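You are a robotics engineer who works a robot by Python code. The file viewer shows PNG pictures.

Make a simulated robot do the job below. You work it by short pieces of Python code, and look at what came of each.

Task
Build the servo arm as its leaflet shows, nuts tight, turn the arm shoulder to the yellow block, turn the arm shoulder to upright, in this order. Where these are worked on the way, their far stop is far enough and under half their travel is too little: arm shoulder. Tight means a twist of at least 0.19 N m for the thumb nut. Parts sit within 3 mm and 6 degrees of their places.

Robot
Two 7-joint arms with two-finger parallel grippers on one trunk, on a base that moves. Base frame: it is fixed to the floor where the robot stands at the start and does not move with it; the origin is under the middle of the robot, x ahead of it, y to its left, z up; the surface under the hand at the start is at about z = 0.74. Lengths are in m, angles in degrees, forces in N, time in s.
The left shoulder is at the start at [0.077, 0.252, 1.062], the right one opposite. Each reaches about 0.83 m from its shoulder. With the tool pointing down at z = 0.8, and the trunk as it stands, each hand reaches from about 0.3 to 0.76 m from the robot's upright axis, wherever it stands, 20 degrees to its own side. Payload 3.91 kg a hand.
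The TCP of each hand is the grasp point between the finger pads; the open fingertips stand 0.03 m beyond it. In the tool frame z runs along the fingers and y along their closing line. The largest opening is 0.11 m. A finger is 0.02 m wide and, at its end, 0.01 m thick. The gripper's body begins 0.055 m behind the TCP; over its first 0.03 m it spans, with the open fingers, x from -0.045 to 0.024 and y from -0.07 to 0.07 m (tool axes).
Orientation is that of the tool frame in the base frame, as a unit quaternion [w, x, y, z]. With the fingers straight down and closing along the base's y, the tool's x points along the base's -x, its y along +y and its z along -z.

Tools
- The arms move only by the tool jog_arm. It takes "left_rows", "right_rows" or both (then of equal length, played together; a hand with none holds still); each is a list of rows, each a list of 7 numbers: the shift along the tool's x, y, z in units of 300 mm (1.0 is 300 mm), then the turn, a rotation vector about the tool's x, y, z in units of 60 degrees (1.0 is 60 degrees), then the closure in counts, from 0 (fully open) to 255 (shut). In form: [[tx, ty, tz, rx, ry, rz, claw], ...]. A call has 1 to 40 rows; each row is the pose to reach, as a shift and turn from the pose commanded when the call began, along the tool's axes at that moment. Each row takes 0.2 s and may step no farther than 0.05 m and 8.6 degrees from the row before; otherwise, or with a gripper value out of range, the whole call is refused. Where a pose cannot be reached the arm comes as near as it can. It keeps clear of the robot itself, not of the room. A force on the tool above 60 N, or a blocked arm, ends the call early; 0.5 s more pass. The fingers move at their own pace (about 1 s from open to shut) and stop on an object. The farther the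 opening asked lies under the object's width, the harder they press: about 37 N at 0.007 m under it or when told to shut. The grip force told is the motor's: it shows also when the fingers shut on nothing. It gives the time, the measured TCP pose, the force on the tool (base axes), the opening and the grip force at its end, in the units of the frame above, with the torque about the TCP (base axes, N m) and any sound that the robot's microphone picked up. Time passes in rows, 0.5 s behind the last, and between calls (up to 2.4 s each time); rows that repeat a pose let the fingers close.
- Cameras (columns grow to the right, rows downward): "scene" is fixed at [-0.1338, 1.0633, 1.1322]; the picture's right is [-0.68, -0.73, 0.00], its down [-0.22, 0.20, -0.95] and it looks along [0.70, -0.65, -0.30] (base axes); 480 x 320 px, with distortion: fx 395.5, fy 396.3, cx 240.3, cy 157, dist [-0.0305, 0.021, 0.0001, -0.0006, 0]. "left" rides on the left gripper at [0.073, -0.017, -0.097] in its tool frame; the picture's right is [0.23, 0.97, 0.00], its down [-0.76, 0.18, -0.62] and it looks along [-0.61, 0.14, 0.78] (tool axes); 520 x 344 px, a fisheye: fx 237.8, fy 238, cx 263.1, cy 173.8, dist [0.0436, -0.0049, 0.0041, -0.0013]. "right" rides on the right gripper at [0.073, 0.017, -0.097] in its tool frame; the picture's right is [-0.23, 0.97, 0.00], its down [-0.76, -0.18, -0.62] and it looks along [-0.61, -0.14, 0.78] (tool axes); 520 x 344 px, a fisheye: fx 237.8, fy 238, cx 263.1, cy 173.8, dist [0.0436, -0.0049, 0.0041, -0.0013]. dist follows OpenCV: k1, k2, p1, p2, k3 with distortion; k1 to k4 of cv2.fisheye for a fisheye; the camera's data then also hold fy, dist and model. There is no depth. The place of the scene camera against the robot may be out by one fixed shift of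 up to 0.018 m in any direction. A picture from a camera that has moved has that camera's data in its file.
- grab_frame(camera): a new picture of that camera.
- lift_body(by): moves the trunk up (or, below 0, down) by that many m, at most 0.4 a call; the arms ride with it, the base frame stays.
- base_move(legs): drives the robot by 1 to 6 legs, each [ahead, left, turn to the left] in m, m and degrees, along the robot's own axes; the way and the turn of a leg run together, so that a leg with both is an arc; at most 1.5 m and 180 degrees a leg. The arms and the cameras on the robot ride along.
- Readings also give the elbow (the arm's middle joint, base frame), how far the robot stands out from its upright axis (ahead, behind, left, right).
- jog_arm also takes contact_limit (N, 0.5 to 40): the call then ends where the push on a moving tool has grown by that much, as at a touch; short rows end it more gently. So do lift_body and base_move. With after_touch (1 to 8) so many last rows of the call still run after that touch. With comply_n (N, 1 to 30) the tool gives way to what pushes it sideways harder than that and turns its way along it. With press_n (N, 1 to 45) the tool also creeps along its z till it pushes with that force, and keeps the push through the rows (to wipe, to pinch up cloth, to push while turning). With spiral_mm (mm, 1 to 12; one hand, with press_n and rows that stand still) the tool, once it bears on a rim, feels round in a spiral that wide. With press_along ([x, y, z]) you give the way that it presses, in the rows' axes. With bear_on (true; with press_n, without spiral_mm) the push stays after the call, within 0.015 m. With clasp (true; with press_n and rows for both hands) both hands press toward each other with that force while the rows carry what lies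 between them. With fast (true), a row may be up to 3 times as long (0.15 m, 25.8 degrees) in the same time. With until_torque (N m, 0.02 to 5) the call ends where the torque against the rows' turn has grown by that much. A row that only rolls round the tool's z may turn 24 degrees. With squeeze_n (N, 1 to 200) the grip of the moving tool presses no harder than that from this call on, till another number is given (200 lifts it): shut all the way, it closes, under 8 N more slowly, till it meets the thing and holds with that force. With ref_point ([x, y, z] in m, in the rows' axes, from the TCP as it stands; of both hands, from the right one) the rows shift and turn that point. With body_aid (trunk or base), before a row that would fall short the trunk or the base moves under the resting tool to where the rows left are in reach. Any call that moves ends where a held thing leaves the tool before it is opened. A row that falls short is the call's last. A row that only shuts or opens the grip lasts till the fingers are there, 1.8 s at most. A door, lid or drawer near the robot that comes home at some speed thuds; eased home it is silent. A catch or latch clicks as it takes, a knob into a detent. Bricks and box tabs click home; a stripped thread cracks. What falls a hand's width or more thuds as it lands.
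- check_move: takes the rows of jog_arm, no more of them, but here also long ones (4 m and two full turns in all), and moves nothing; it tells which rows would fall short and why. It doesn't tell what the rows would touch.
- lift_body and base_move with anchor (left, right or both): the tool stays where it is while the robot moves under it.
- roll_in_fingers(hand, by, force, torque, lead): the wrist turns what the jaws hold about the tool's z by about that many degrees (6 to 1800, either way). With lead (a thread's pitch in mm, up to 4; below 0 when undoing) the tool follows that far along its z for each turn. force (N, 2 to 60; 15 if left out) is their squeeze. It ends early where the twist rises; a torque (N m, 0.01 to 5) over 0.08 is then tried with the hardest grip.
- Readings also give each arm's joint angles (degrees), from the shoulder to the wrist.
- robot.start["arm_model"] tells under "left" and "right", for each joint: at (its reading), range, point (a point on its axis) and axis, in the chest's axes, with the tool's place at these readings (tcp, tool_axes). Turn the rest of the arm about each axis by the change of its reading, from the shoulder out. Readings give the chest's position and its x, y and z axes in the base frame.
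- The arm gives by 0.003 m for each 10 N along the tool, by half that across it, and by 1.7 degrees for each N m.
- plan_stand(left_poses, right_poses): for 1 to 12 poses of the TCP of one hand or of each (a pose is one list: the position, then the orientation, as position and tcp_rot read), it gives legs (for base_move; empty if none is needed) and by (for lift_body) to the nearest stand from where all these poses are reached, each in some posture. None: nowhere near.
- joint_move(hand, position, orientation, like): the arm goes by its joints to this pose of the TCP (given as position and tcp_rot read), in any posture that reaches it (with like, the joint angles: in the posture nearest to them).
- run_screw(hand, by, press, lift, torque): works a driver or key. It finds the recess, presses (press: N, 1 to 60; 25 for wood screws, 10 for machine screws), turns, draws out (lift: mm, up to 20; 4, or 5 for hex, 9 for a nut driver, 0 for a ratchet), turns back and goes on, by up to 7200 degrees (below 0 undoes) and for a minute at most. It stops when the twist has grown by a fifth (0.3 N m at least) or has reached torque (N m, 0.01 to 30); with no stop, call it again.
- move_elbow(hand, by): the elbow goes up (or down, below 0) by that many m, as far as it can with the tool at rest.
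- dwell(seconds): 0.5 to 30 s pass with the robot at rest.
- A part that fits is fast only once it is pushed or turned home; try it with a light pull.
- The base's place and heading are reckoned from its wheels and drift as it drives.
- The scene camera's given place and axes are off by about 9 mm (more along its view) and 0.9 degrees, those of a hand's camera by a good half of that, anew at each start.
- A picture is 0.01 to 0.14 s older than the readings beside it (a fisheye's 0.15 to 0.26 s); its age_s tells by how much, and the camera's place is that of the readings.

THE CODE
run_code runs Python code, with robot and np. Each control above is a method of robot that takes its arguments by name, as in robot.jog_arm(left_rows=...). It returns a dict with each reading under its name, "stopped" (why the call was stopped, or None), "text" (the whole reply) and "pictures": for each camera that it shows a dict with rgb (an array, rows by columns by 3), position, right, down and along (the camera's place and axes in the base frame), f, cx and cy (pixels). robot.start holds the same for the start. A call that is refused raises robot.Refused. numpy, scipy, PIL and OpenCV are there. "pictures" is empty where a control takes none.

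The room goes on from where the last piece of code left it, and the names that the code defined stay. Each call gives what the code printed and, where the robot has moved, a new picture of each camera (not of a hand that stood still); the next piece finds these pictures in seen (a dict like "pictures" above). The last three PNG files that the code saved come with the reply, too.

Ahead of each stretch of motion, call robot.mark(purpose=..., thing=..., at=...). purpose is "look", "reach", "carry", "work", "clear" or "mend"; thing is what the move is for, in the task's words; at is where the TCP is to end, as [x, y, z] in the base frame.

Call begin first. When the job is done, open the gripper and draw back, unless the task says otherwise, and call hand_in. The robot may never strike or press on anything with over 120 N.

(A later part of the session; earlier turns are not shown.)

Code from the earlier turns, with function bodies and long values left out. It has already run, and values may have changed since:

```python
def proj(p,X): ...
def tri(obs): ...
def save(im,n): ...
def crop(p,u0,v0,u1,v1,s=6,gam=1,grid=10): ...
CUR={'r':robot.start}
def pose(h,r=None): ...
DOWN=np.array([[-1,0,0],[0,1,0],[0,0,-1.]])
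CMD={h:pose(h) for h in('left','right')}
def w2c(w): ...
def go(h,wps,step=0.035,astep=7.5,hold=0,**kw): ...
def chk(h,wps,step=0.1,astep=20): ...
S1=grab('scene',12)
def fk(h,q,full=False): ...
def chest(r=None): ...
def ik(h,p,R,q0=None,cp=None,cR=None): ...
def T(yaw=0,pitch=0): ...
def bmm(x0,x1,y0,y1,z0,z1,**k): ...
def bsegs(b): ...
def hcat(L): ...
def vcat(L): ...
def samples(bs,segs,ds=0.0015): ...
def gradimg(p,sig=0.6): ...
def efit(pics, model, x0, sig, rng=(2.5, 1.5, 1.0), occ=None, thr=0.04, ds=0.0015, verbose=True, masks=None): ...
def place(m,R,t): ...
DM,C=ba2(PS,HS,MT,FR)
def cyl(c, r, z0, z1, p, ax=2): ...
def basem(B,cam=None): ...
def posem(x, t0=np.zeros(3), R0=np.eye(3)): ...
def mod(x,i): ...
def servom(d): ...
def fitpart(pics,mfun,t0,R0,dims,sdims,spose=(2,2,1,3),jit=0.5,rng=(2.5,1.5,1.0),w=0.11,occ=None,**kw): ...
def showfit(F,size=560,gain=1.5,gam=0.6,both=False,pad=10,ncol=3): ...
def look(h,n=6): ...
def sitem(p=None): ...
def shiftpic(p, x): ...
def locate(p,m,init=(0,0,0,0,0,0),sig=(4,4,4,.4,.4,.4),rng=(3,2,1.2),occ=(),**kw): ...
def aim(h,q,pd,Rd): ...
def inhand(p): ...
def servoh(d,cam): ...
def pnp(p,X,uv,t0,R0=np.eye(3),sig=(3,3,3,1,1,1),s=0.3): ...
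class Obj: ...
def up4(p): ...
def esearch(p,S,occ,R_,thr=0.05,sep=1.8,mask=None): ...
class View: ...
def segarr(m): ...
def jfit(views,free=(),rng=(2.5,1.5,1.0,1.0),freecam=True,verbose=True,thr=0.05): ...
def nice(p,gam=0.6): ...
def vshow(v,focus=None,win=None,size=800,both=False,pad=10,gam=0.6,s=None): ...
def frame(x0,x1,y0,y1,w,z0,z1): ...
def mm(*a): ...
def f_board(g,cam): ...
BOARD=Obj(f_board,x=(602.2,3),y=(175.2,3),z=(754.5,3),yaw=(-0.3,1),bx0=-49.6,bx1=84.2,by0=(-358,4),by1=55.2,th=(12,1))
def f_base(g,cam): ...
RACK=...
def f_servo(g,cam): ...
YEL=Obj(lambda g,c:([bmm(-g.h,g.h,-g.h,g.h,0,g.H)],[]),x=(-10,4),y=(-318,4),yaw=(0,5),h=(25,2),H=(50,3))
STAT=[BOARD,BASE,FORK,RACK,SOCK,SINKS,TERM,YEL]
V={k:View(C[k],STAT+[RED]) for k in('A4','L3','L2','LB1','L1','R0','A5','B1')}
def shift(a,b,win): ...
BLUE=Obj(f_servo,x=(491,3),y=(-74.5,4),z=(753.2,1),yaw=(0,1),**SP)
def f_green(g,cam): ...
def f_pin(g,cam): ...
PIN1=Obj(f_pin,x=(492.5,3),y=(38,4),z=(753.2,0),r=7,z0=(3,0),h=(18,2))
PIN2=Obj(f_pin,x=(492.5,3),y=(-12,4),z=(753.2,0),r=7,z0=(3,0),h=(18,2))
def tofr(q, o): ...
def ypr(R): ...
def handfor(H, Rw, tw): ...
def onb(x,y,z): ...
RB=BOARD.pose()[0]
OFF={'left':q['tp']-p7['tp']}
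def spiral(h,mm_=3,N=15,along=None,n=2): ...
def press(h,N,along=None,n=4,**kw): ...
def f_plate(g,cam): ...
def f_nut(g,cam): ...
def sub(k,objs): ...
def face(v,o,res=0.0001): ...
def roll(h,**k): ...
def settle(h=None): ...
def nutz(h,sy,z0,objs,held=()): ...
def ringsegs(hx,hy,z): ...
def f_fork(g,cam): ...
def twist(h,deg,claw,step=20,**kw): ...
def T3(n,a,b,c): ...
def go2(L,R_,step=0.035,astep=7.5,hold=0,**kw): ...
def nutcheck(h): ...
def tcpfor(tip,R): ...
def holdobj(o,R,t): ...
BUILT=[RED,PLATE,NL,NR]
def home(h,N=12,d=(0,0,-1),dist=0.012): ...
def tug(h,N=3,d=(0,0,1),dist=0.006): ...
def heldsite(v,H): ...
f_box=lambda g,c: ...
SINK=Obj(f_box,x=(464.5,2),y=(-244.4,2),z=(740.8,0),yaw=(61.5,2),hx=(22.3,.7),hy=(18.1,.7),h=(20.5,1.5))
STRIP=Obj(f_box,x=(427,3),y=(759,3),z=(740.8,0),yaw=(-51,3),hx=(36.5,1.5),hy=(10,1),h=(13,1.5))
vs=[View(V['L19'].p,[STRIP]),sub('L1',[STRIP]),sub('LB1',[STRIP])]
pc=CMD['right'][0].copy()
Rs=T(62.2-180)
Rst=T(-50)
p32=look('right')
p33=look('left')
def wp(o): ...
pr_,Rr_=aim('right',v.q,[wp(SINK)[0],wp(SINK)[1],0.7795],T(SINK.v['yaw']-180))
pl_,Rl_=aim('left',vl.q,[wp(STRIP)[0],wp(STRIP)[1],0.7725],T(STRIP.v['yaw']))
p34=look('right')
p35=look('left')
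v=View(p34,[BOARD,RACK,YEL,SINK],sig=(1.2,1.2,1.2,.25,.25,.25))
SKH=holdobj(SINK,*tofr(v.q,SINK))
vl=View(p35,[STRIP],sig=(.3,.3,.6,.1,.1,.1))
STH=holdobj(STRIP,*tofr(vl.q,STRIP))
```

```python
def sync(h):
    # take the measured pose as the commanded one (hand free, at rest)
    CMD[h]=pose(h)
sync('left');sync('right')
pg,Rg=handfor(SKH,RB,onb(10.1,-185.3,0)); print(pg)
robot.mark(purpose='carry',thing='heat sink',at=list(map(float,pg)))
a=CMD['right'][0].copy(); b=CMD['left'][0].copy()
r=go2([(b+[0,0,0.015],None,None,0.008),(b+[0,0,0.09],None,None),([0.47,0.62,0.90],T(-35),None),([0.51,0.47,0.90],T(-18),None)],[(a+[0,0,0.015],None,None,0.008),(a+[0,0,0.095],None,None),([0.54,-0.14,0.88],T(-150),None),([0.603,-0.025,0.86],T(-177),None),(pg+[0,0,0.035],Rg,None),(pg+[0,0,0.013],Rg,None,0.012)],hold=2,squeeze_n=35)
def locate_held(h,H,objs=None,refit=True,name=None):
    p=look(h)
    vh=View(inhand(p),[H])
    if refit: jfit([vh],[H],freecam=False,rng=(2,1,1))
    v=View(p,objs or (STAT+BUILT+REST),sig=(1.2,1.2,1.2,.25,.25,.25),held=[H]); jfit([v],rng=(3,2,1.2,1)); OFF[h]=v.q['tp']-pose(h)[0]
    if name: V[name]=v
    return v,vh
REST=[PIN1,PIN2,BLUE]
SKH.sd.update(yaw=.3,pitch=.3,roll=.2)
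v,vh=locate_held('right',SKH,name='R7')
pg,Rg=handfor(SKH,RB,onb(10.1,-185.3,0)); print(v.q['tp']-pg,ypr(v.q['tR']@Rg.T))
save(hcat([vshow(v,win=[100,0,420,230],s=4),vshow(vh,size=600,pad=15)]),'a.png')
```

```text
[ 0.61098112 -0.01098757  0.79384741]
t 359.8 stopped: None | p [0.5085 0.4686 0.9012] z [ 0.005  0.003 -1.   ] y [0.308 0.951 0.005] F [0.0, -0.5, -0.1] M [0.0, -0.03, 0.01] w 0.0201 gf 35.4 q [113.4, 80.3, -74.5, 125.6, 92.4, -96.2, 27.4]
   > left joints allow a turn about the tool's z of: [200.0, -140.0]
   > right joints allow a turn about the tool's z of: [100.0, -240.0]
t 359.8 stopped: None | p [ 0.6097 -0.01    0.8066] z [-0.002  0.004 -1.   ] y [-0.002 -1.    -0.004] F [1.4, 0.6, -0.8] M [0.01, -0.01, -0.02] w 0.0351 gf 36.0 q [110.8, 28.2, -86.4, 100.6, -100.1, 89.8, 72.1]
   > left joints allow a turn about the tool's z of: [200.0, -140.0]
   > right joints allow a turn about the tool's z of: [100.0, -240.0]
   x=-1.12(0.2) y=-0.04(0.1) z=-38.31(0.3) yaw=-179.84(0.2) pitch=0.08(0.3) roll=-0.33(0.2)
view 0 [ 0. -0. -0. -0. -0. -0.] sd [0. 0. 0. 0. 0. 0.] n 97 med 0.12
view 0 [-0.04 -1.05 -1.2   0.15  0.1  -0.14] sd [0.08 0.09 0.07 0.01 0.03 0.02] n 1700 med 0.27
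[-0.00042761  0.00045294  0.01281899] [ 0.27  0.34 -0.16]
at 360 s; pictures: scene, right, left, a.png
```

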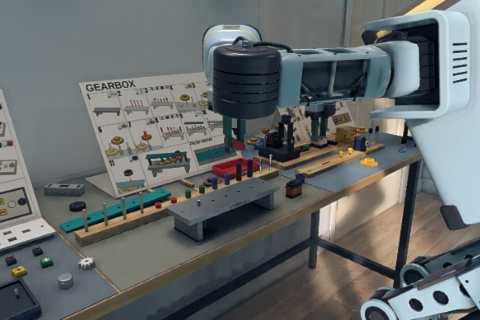

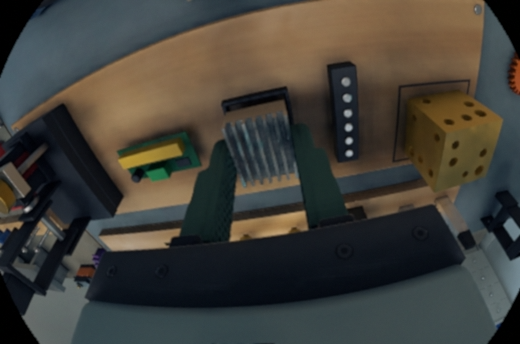

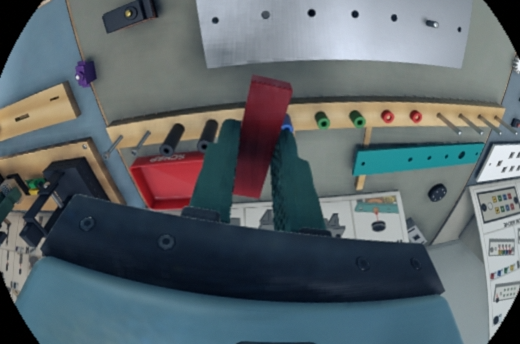

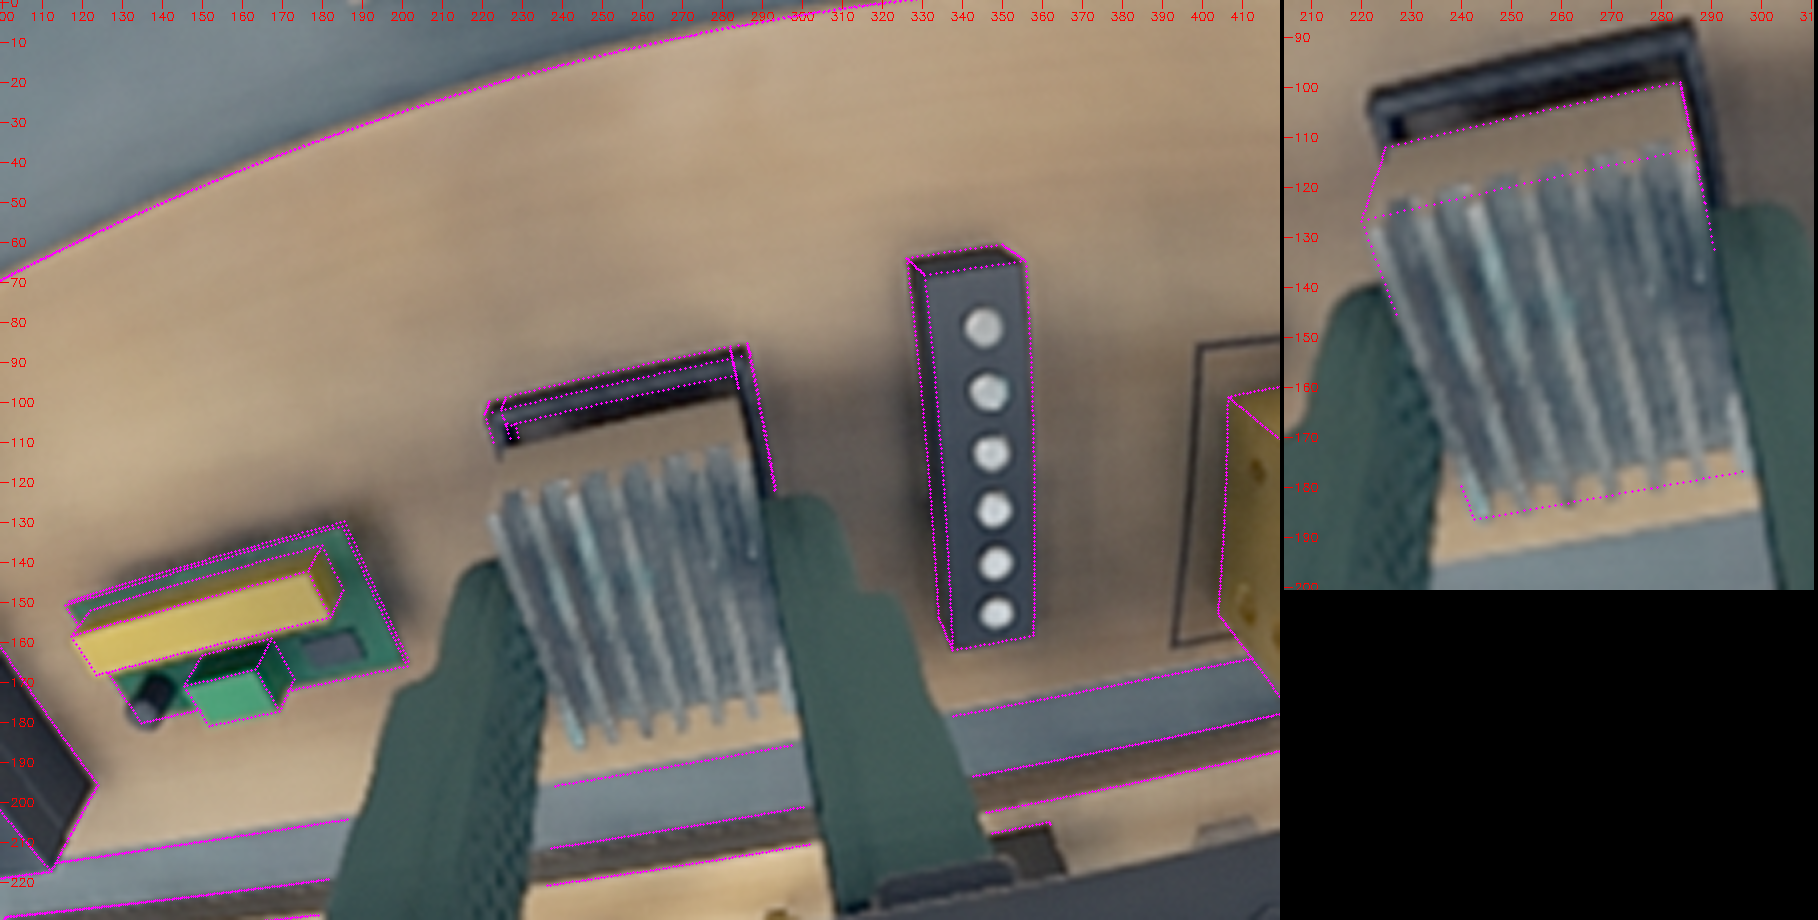

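```python
def insert(h,v,pg,Rg,d=(0,0,-1),pre=0.008,over=0.005,N=4,rot=True):
    d=np.array(d,float); pc,Rc=aim(h,v.q,pg,Rg)
    if not rot: Rc=CMD[h][1]
    r=go(h,[(pc-d*pre,Rc,None,0.003),(pc+d*over,Rc,None,0.003)],contact_limit=N)
    print('from goal mm',np.round((pose(h)[0]+OFF[h]-pg)*1e3,1)); return r
SKH.set(x=-0.8); pg,Rg=handfor(SKH,RB,onb(10.1,-185.3,0))
r=insert('right',v,pg,Rg,pre=0.009)
```

```text
t 361.3 stopped: stopped in row 5 (right hand): the force on the tool changed by as much as was asked; the commanded pose now lies on the row's line, as far along as the tool got | p [ 0.6108 -0.0107  0.8005] z [ 0.006  0.01  -1.   ] y [-0.01 -1.   -0.01] F [-0.7, 0.1, -0.3] M [0.01, 0.03, -0.02] w 0.0351 gf 36.4 q [110.2, 28.5, -86.6, 100.5, -101.0, 88.9, 72.2]
   > right joints allow a turn about the tool's z of: [100.0, -240.0]
   > stopped in row 5 (right hand): the force on the tool changed by as much as was asked; the commanded pose now lies on the row's line, as far along as the tool got
from goal mm [ 0.3 -0.2  6.7]
at 361 s; pictures: scene, right
```

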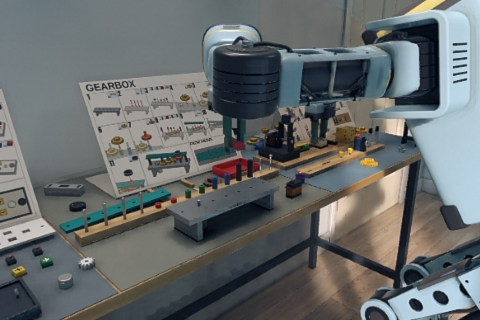

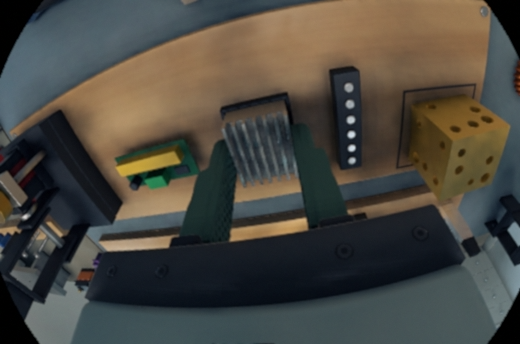

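```python
robot.mark(purpose='work',thing='heat sink',at=list(map(float,pg)))
r=spiral('right',2.5,14,along=(0,0,-1))
print('from goal mm',np.round((pose('right')[0]+OFF['right']-pg)*1e3,1))
```

```text
t 363.6 stopped: stopped in row 2 (right hand): it sank and bears again, or is held from two sides; the commanded pose is now the measured one | p [ 0.6104 -0.0104  0.7948] z [ 0.002  0.006 -1.   ] y [-0.008 -1.    -0.006] F [-1.9, 2.7, -0.2] M [0.0, 0.03, -0.02] w 0.0351 gf 35.8 q [109.7, 28.2, -86.9, 100.2, -101.4, 88.8, 72.1]
   > right joints allow a turn about the tool's z of: [100.0, -240.0]
   > the right tool went since the first touch: [-0.0001, 0.0, -0.0008]
   > heard: snap
   > stopped in row 2 (right hand): it sank and bears again, or is held from two sides; the commanded pose is now the measured one
from goal mm [-0.1  0.1  1. ]
at 364 s; pictures: scene, right
```

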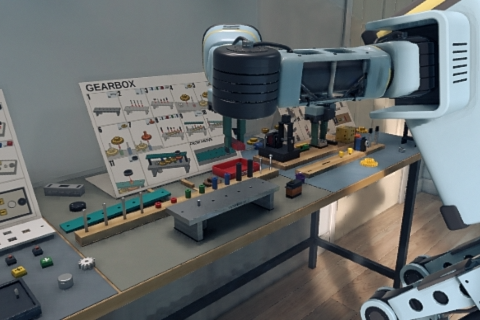

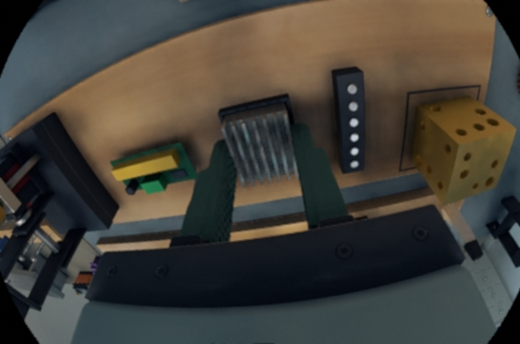

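```python
r=tug('right',3)
assert r['stopped']
SINK.parent=BOARD; SINK.set(x=10.1,y=-185.3,z=0.5,yaw=0); BUILT.append(SINK)
for k in V: V[k].objs=[o for o in V[k].objs if o is not SINK]
pc=CMD['right'][0].copy()
robot.mark(purpose='clear',thing='heat sink',at=[0.49,-0.29,0.92])
r=go('right',[(pc,None,w2c(0.044)),(pc+[0,0,0.025],None,None,0.013),(pc+[-0.01,-0.01,0.08],T(-170),None),([0.54,-0.17,0.91],T(-110),None),([0.49,-0.30,0.92],T(-50),w2c(0.03))],astep=8.5)
STH.sd.update(yaw=.3,pitch=.5,roll=.2)
pg,Rg=handfor(STH,RB,onb(10.1,-241.4,0))
W=[([0.51,0.3,0.895],T(-10),None),([0.51,0.12,0.875],T(-3),None),([0.58,-0.03,0.85],Rg,None),(pg+[0,0,0.04],Rg,None),(pg+[0,0,0.017],Rg,None,0.012)]
chk('left',W+[(pg,Rg,None)],0.05,8)
```

```text
t 364.7 stopped: stopped in row 3 (right hand): the force on the tool changed by as much as was asked; the commanded pose now lies on the row's line, as far along as the tool got | p [ 0.6104 -0.0104  0.7948] z [ 0.002  0.006 -1.   ] y [-0.008 -1.    -0.006] F [0.2, -0.2, 0.2] M [0.01, -0.04, -0.03] w 0.0351 gf 35.2 q [109.6, 28.2, -86.8, 100.2, -101.4, 88.9, 72.2]
   > right joints allow a turn about the tool's z of: [100.0, -240.0]
   > stopped in row 3 (right hand): the force on the tool changed by as much as was asked; the commanded pose now lies on the row's line, as far along as the tool got
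moved mm [0. 0. 0.]
t 369.6 stopped: None | p [ 0.4896 -0.2996  0.9197] z [-0.003 -0.005 -1.   ] y [ 0.763  0.647 -0.005] F [0.8, -0.3, 0.5] M [-0.01, 0.0, 0.03] w 0.0351 gf 0.1 q [114.2, 83.3, -71.5, 127.5, -84.5, 99.2, -85.9]
   > right joints allow a turn about the tool's z of: [250.0, -80.0]
every row is in reach
at 370 s; pictures: scene, right
```

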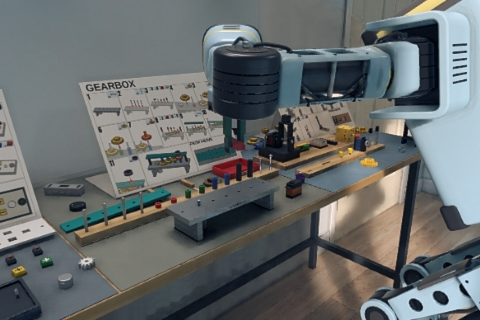

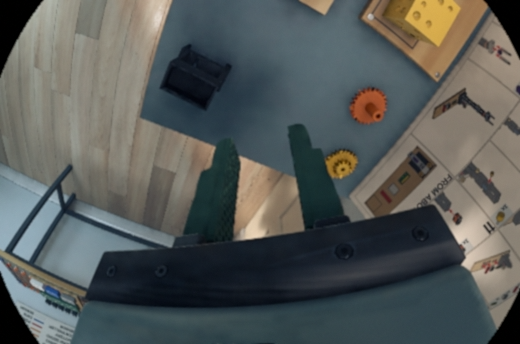

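```python
def segd(a,b,c,d):
    s=np.linspace(0,1,30)[:,None]; A=a+(b-a)*s; B=c+(d-c)*s; return np.linalg.norm(A[:,None]-B[None],axis=2).min()
TOP=[0.892]
def armclear(h,q,cp=None,cR=None):
    if cp is None: cp,cR=chest()
    p,R,pts=fk(h,q,True); w=lambda x:cp+cR@x
    sh,el,wr=w(pts[1]),w(pts[3]),w(pts[5]); a=np.array([0.601,0.175,0.76]); b=np.array([0.601,0.175,TOP[0]])
    return np.round([segd(sh,el,a,b)-0.075,segd(el,wr,a,b)-0.06],3),np.round(el,3)
def pathclear(h,W):
    q=CUR['r'][h+'_joint angles']; R=CMD[h][1]
    for w in W:
        R=R if w[1] is None else w[1]; q,e=ik(h,w[0],R,q0=q); print(np.round(w[0],3),q,e,*armclear(h,q))
pathclear('left',W+[(pg,Rg,None)])
robot.mark(purpose='carry',thing='red terminal cover',at=list(map(float,pg)))
r=go('left',W[:3],squeeze_n=30); print(r['left_elbow'],armclear('left',r['left_joint angles']))
assert armclear('left',r['left_joint angles'])[0].min()>0.055
r=go('left',W[3:],hold=2); print(r['left_elbow'],armclear('left',r['left_joint angles']))
v,vh=locate_held('left',STH,name='L21')
pg,Rg=handfor(STH,RB,onb(10.1,-241.4,0)); print(v.q['tp']-pg,ypr(v.q['tR']@Rg.T))
save(hcat([vshow(v,win=[100,0,420,230],s=4),vshow(vh,size=600,pad=15)]),'a.png')
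```

```text
[0.51  0.3   0.895] [116.  53. -77. 130.  92. -98.  67.] 0.0 [0.373 0.191] [0.411 0.589 1.042]
[0.51  0.12  0.875] [116.  20. -82. 116.  87. -98.  92.] 0.0 [0.226 0.131] [0.509 0.427 1.028]
[ 0.58 -0.03  0.85] [116.  -7. -86.  76.  83. -93.  83.] 0.0 [0.112 0.093] [0.512 0.271 1.026]
[ 0.611 -0.067  0.826] [115. -16. -87.  58.  82. -90.  73.] 0.0 [0.098 0.092] [0.496 0.221 1.022]
[ 0.611 -0.067  0.803] [113. -16. -89.  57.  80. -88.  73.] 0.0 [0.09 0.08] [0.495 0.221 1.01 ]
[ 0.611 -0.067  0.786] [111. -17. -90.  56.  79. -86.  72.] 0.0 [0.084 0.073] [0.49  0.215 0.999]
t 373.3 stopped: None | p [ 0.5796 -0.03    0.8503] z [ 0.002  0.    -1.   ] y [0. 1. 0.] F [-0.6, 0.2, -1.1] M [0.0, -0.02, 0.02] w 0.0201 gf 34.9 q [113.9, -7.0, -84.1, 76.1, 80.3, -94.6, 82.5]
   > left joints allow a turn about the tool's z of: [250.0, -90.0]
[0.5118, 0.2705, 1.0188] (array([0.109, 0.091]), array([0.511, 0.271, 1.021]))
t 374.5 stopped: None | p [ 0.6118 -0.0671  0.8035] z [ 0.002 -0.002 -1.   ] y [ 0.     1.    -0.002] F [-0.7, -0.6, -0.3] M [0.01, -0.03, -0.02] w 0.0201 gf 35.4 q [112.2, -16.4, -88.0, 56.5, 79.2, -88.4, 72.9]
   > left joints allow a turn about the tool's z of: [40.0, -100.0]
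[0.4909, 0.2199, 1.0109] (array([0.088, 0.078]), array([0.493, 0.219, 1.006]))
   x=-0.61(0.2) y=0.04(0.1) z=-30.27(0.3) yaw=-0.30(0.1) pitch=0.18(0.3) roll=0.18(0.2)
view 0 [ 0. -0. -0.  0. -0. -0.] sd [0. 0. 0. 0. 0. 0.] n 108 med 0.13
view 0 [ 1.99 -0.15  0.59 -0.05 -0.02 -0.24] sd [0.08 0.08 0.07 0.01 0.04 0.02] n 1301 med 0.26
[ 0.00084839 -0.00002894  0.01825066] [-0.26  0.02 -0.19]
at 375 s; pictures: scene, right, left, a.png
```

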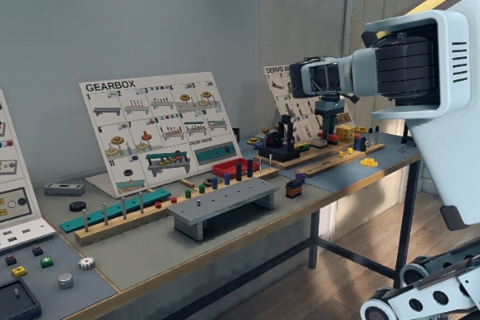

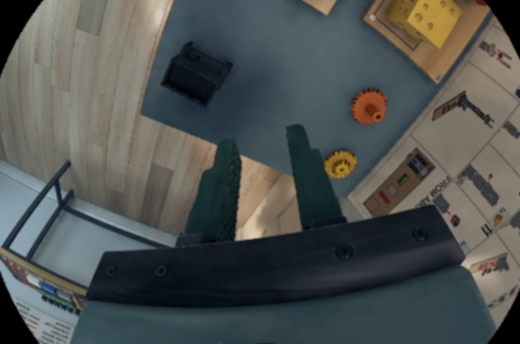

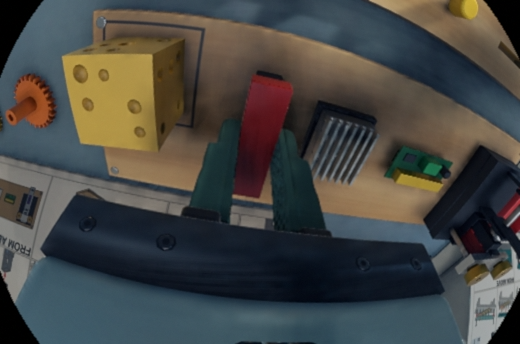

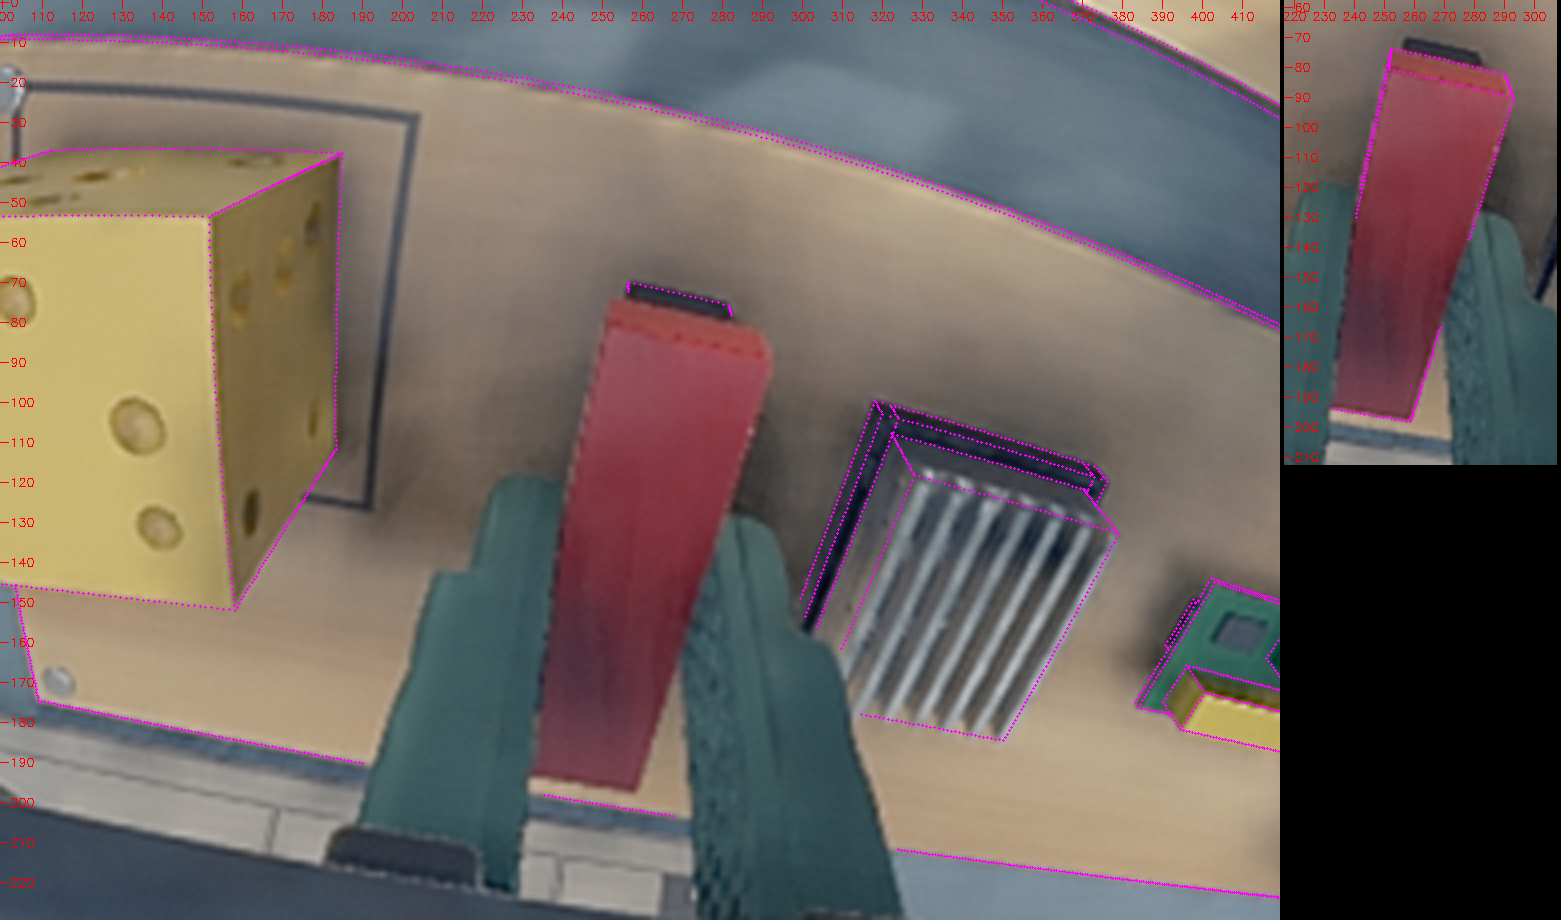

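```python
r=insert('left',v,pg,Rg,pre=0.013)
```

```text
t 376.5 stopped: stopped in row 7 (left hand): the force on the tool changed by as much as was asked; the commanded pose now lies on the row's line, as far along as the tool got | p [ 0.6098 -0.0663  0.7886] z [ 0.004  0.004 -1.   ] y [0.002 1.    0.004] F [-1.8, 2.1, -2.3] M [-0.06, 0.13, -0.04] w 0.0201 gf 35.5 q [109.2, -16.8, -86.9, 55.4, 75.6, -88.7, 72.2]
   > left joints allow a turn about the tool's z of: [40.0, -100.0]
   > heard: snap
   > stopped in row 7 (left hand): the force on the tool changed by as much as was asked; the commanded pose now lies on the row's line, as far along as the tool got
from goal mm [-1.2  0.8  3.4]
at 376 s; pictures: scene, left
```

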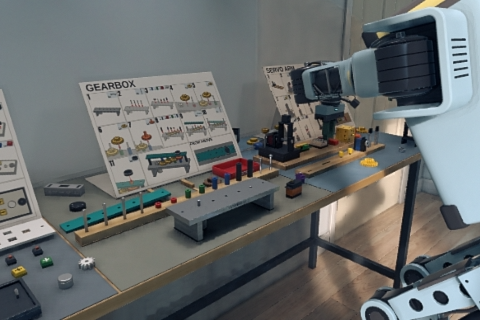

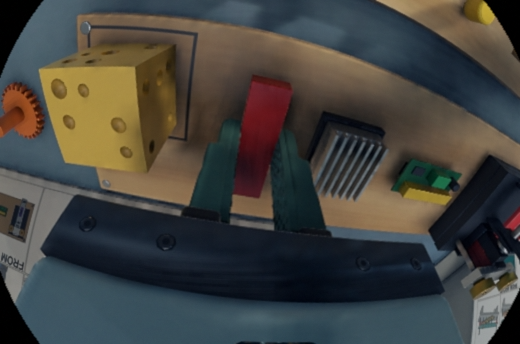

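```python
robot.mark(purpose='work',thing='red terminal cover',at=list(map(float,pg)))
r=home('left',15); r=tug('left',3)
v,vh=locate_held('left',STH); _=heldsite(v,STH)
```

```text
t 377.8 stopped: stopped in row 4 (left hand): the force on the tool changed by as much as was asked; the commanded pose now lies on the row's line, as far along as the tool got | p [ 0.6098 -0.0663  0.7886] z [ 0.002  0.004 -1.   ] y [0.002 1.    0.004] F [-2.4, 3.5, 2.2] M [0.01, 0.05, 0.0] w 0.0201 gf 35.5 q [109.0, -16.9, -86.6, 55.2, 75.4, -88.8, 72.0]
   > left joints allow a turn about the tool's z of: [30.0, -100.0]
   > stopped in row 4 (left hand): the force on the tool changed by as much as was asked; the commanded pose now lies on the row's line, as far along as the tool got
moved mm [0. 0. 0.]
t 378.8 stopped: stopped in row 3 (left hand): the force on the tool changed by as much as was asked; the commanded pose now lies on the row's line, as far along as the tool got | p [ 0.6099 -0.0662  0.7886] z [ 0.  0. -1.] y [0.002 1.    0.   ] F [1.4, 0.6, 0.1] M [-0.08, 0.14, -0.03] w 0.0201 gf 35.1 q [109.0, -16.7, -86.5, 55.6, 75.4, -88.8, 72.1]
   > left joints allow a turn about the tool's z of: [60.0, -100.0]
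   > stopped in row 3 (left hand): the force on the tool changed by as much as was asked; the commanded pose now lies on the row's line, as far along as the tool got
moved mm [0.1 0.1 0. ]
   x=-0.32(0.1) y=-0.04(0.1) z=-30.59(0.3) yaw=-0.11(0.1) pitch=0.06(0.2) roll=0.16(0.2)
view 0 [-0. -0.  0.  0. -0.  0.] sd [0. 0. 0. 0. 0. 0.] n 123 med 0.13
view 0 [ 0.67  0.42 -0.35 -0.24  0.09 -0.32] sd [0.08 0.08 0.06 0.01 0.04 0.02] n 1183 med 0.25
held part in site [  10.1 -241.4    2.4] [-0.22  0.12 -0.13]
at 379 s; pictures: scene
```

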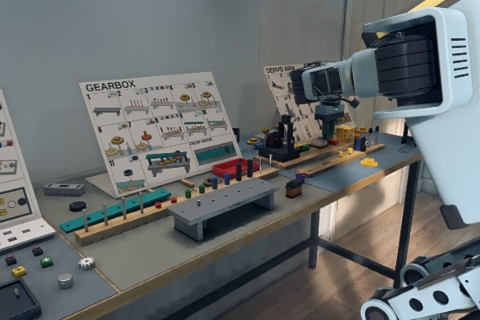

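```python
STRIP.parent=BOARD; STRIP.set(x=10.1,y=-241.4,z=2.4,yaw=0); BUILT.append(STRIP)
for k in V: V[k].objs=[o for o in V[k].objs if o is not STRIP]
def around(q,X,rad=32,s=8,gam=0.45):
    u,v_=proj(q,X)[0].astype(int); return crop(nice(q,gam),max(0,u-rad),max(0,v_-rad),min(520,u+rad),min(344,v_+rad),s)
Xl=[0.83,0.185,0.78]
save(vcat([hcat([around(V['L3'].q,Xl,32,9),around(V['L2'].q,Xl,26,11),around(V['L13'].q,Xl,26,11)]),hcat([around(C['A3'],Xl,36,8),around(C['A2'],Xl,36,8),around(C['A1'],Xl,30,9)])]),'a.png')
save(crop(nice(S1,0.5),222,118,250,150,25),'b.png')
```

```text
at 379 s; pictures: a.png, b.png
```

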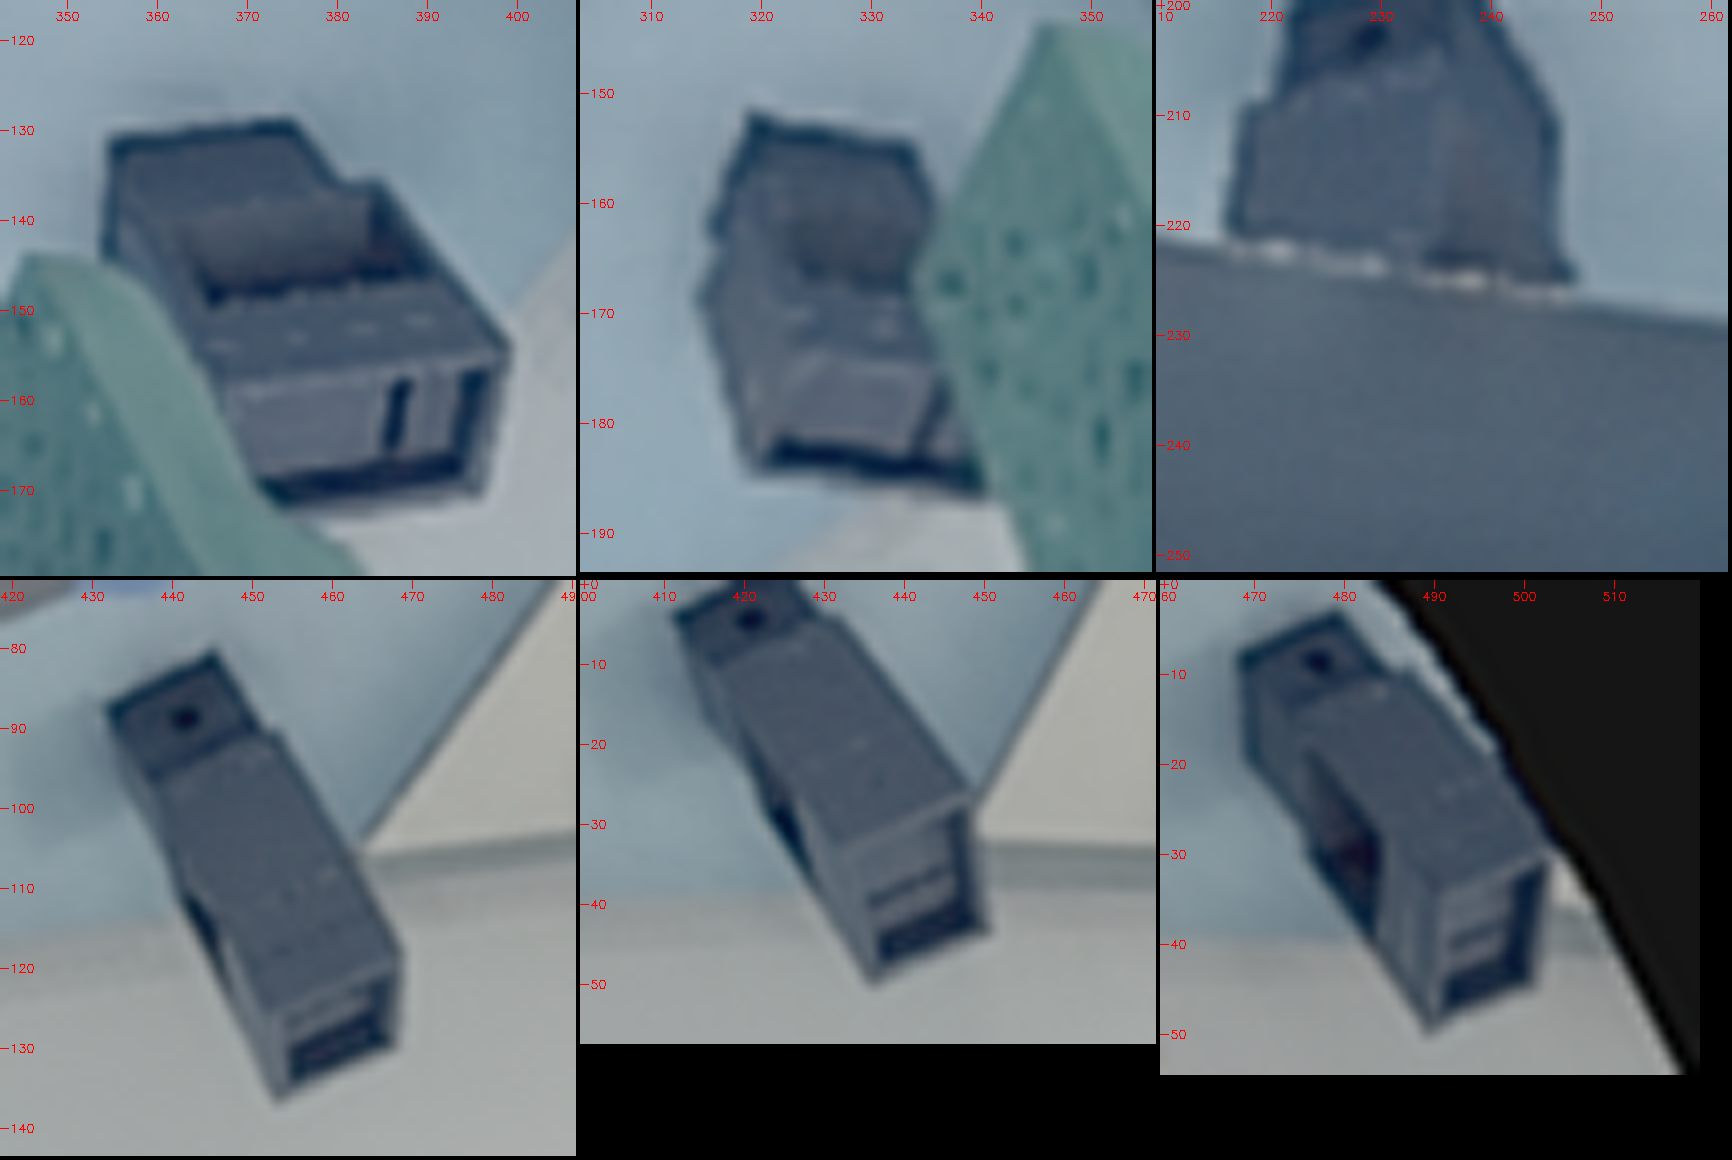

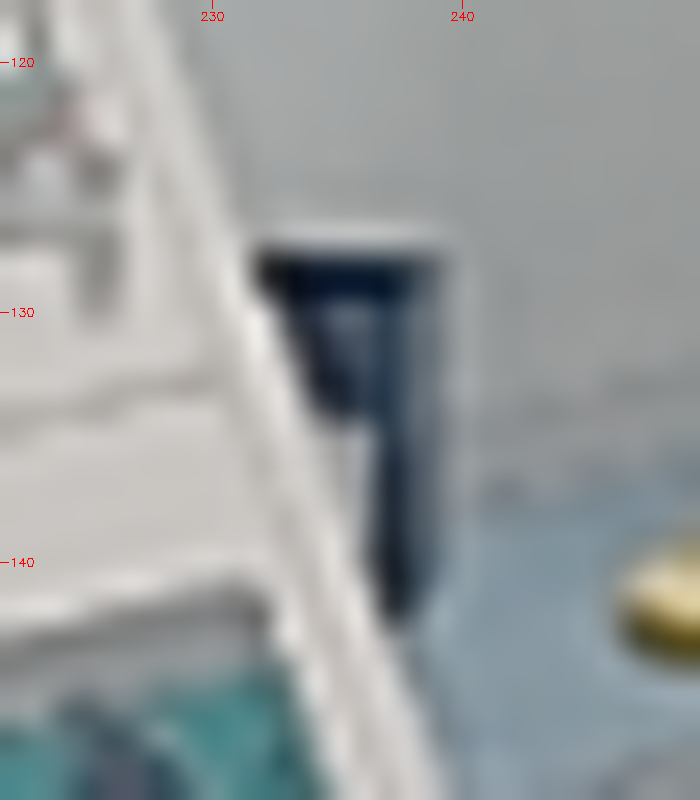

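```python
qL3=V['L3'].q
cs=[]
for n_,a,b,c_,d in[('-x+y',(366,157.5),(468.5,117.5),(449,26),(503,29.5)),('+x+y',(399.3,154),(468,130),(451,43.5),(501,45)),('+x-y',(396.5,171),(453,137),(436,50),(489.5,50)),('-x-y',None,(452,124),(433,32),(489,33)),('foot -x+y',(354.5,130.5),(445.3,80),None,(479.5,3))]:
    X,e=tri([(q,u) for q,u in((qL3,a),(C['A3'],b),(C['A2'],c_),(C['A1'],d)) if u]); print(n_,np.round(X*1e3,1),e); cs.append(X)
def f_link(g,cam):
    bs=[bmm(-g.shx,g.shx,-g.shy,g.shy,0,g.sh),bmm(-g.hx,-g.hx+g.lt,-g.hy,g.hy,g.sh,g.pz),bmm(g.hx-g.lt,g.hx,-g.hy,g.hy,g.sh,g.pz),bmm(-g.hx,g.hx,-g.hy,g.hy,g.pz,g.H-g.pd,edges=False),bmm(-g.hx+g.lt,g.hx-g.lt,-g.hy,g.hy,g.sh-g.bt,g.sh,edges=False)]
    bs+=[dict(b,edges=False) for b in frame(-g.hx+g.w,g.hx-g.w,-g.hy+g.w,g.hy-g.w,g.w,g.H-g.pd,g.H)]
    for i in(1,2): bs[i]['edges']=False
    sg=ringsegs(g.hx,g.hy,g.H)+ringsegs(g.hx-g.w,g.hy-g.w,g.H)+ringsegs(g.hx-g.w,g.hy-g.w,g.H-g.pd)
    for sx in(-1,1):
        sg.append((mm(sx*g.hx,-g.hy,g.sh),mm(sx*g.hx,g.hy,g.sh)))
        for sy in(-1,1): sg+=[(mm(sx*g.hx,sy*g.hy,g.sh),mm(sx*g.hx,sy*g.hy,g.H)),(mm(sx*(g.hx-g.lt),sy*g.hy,g.sh+2),mm(sx*(g.hx-g.lt),sy*g.hy,g.pz))]
    for sy in(-1,1): sg.append((mm(-g.hx+g.lt,sy*g.hy,g.pz),mm(g.hx-g.lt,sy*g.hy,g.pz)))
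    return bs,sg
ce=np.mean(cs[:4],0); d_=(cs[1]-cs[0]+cs[2]-cs[3])/2; yw=np.degrees(np.arctan2(d_[1],d_[0])); print(ce,yw,np.linalg.norm(d_))
LINK=Obj(f_link,x=(ce[0]*1e3,3),y=(ce[1]*1e3,3),z=(740.8,0),yaw=(yw+180,4),shx=(15.5,1.5),shy=(11.5,1),sh=(25,3),hx=(21,1.5),hy=(13,1),lt=(3.5,1),pz=(55,4),H=(ce[2]*1e3-740.8,2),pd=(9,2),w=(2.5,.4),bt=(3,0))
vs=[sub('L3',[LINK]),sub('L2',[LINK]),sub('L13',[LINK])]+[View(C[k],[LINK],sig=(1.5,1.5,1.5,.1,.1,.1)) for k in('A3','A2','A1')]
for w in vs[:3]: w.x0=w.x.copy(); w.sig=np.array([.3,.3,.3,.05,.05,.05])
save(vcat([hcat([vshow(w,size=520,gam=.45) for w in vs[:3]]),hcat([vshow(w,size=520,gam=.45) for w in vs[3:]])]),'a.png')
jfit(vs,[LINK],rng=(2.5,2,1.5,1,1),thr=0.03)
save(vcat([hcat([vshow(w,size=520,gam=.45) for w in vs[:3]]),hcat([vshow(w,size=520,gam=.45) for w in vs[3:]])]),'b.png')
```

```text
-x+y [808.6 178.1 808.1] [3.1, 0.4, 1.9, 2.5]
+x+y [845.3 202.1 808.2] [1.3, 0.3, 0.8, 1.4]
+x-y [858.8 180.7 808.9] [0.2, 0.3, 0.3, 0.6]
-x-y [828.7 164.4 801.7] [1.3, 1.0, 1.9]
foot -x+y [814.7 181.2 740.2] [1.8, 0.3, 1.8]
[0.83535604 0.18131845 0.80669411] 31.104989256657365 0.03913405748371117
   x=832.32(0.4) y=179.75(0.3) yaw=213.36(0.3) shx=16.12(0.2) shy=12.34(0.1) sh=22.05(0.3) hx=21.56(0.2) hy=13.09(0.1) lt=4.10(0.4) pz=49.68(0.4) H=68.43(0.7) pd=8.63(0.7) w=2.55(0.3)
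view 0 [-0.83 -0.93  0.91  0.16  0.08  0.2 ] sd [0.27 0.26 0.28 0.05 0.04 0.04] n 79 med 0.13
view 1 [ 0.92  0.94  0.67  0.06  0.3  -0.13] sd [0.28 0.26 0.28 0.05 0.04 0.04] n 38 med 0.12
view 2 [ 1.72  0.2  -1.06  0.06  0.14  0.06] sd [0.27 0.26 0.27 0.05 0.04 0.05] n 30 med 0.12
view 3 [-0.96  0.28 -0.16  0.    0.03  0.01] sd [0.94 0.91 0.81 0.09 0.09 0.09] n 78 med 0.1
view 4 [-1.13  0.73 -0.58  0.04  0.04  0.02] sd [0.88 0.94 0.93 0.09 0.09 0.09] n 61 med 0.12
view 5 [-1.34  1.   -0.29  0.06  0.04  0.03] sd [1.02 1.2  1.04 0.09 0.09 0.09] n 25 med 0.14
at 379 s; pictures: a.png, b.png
```

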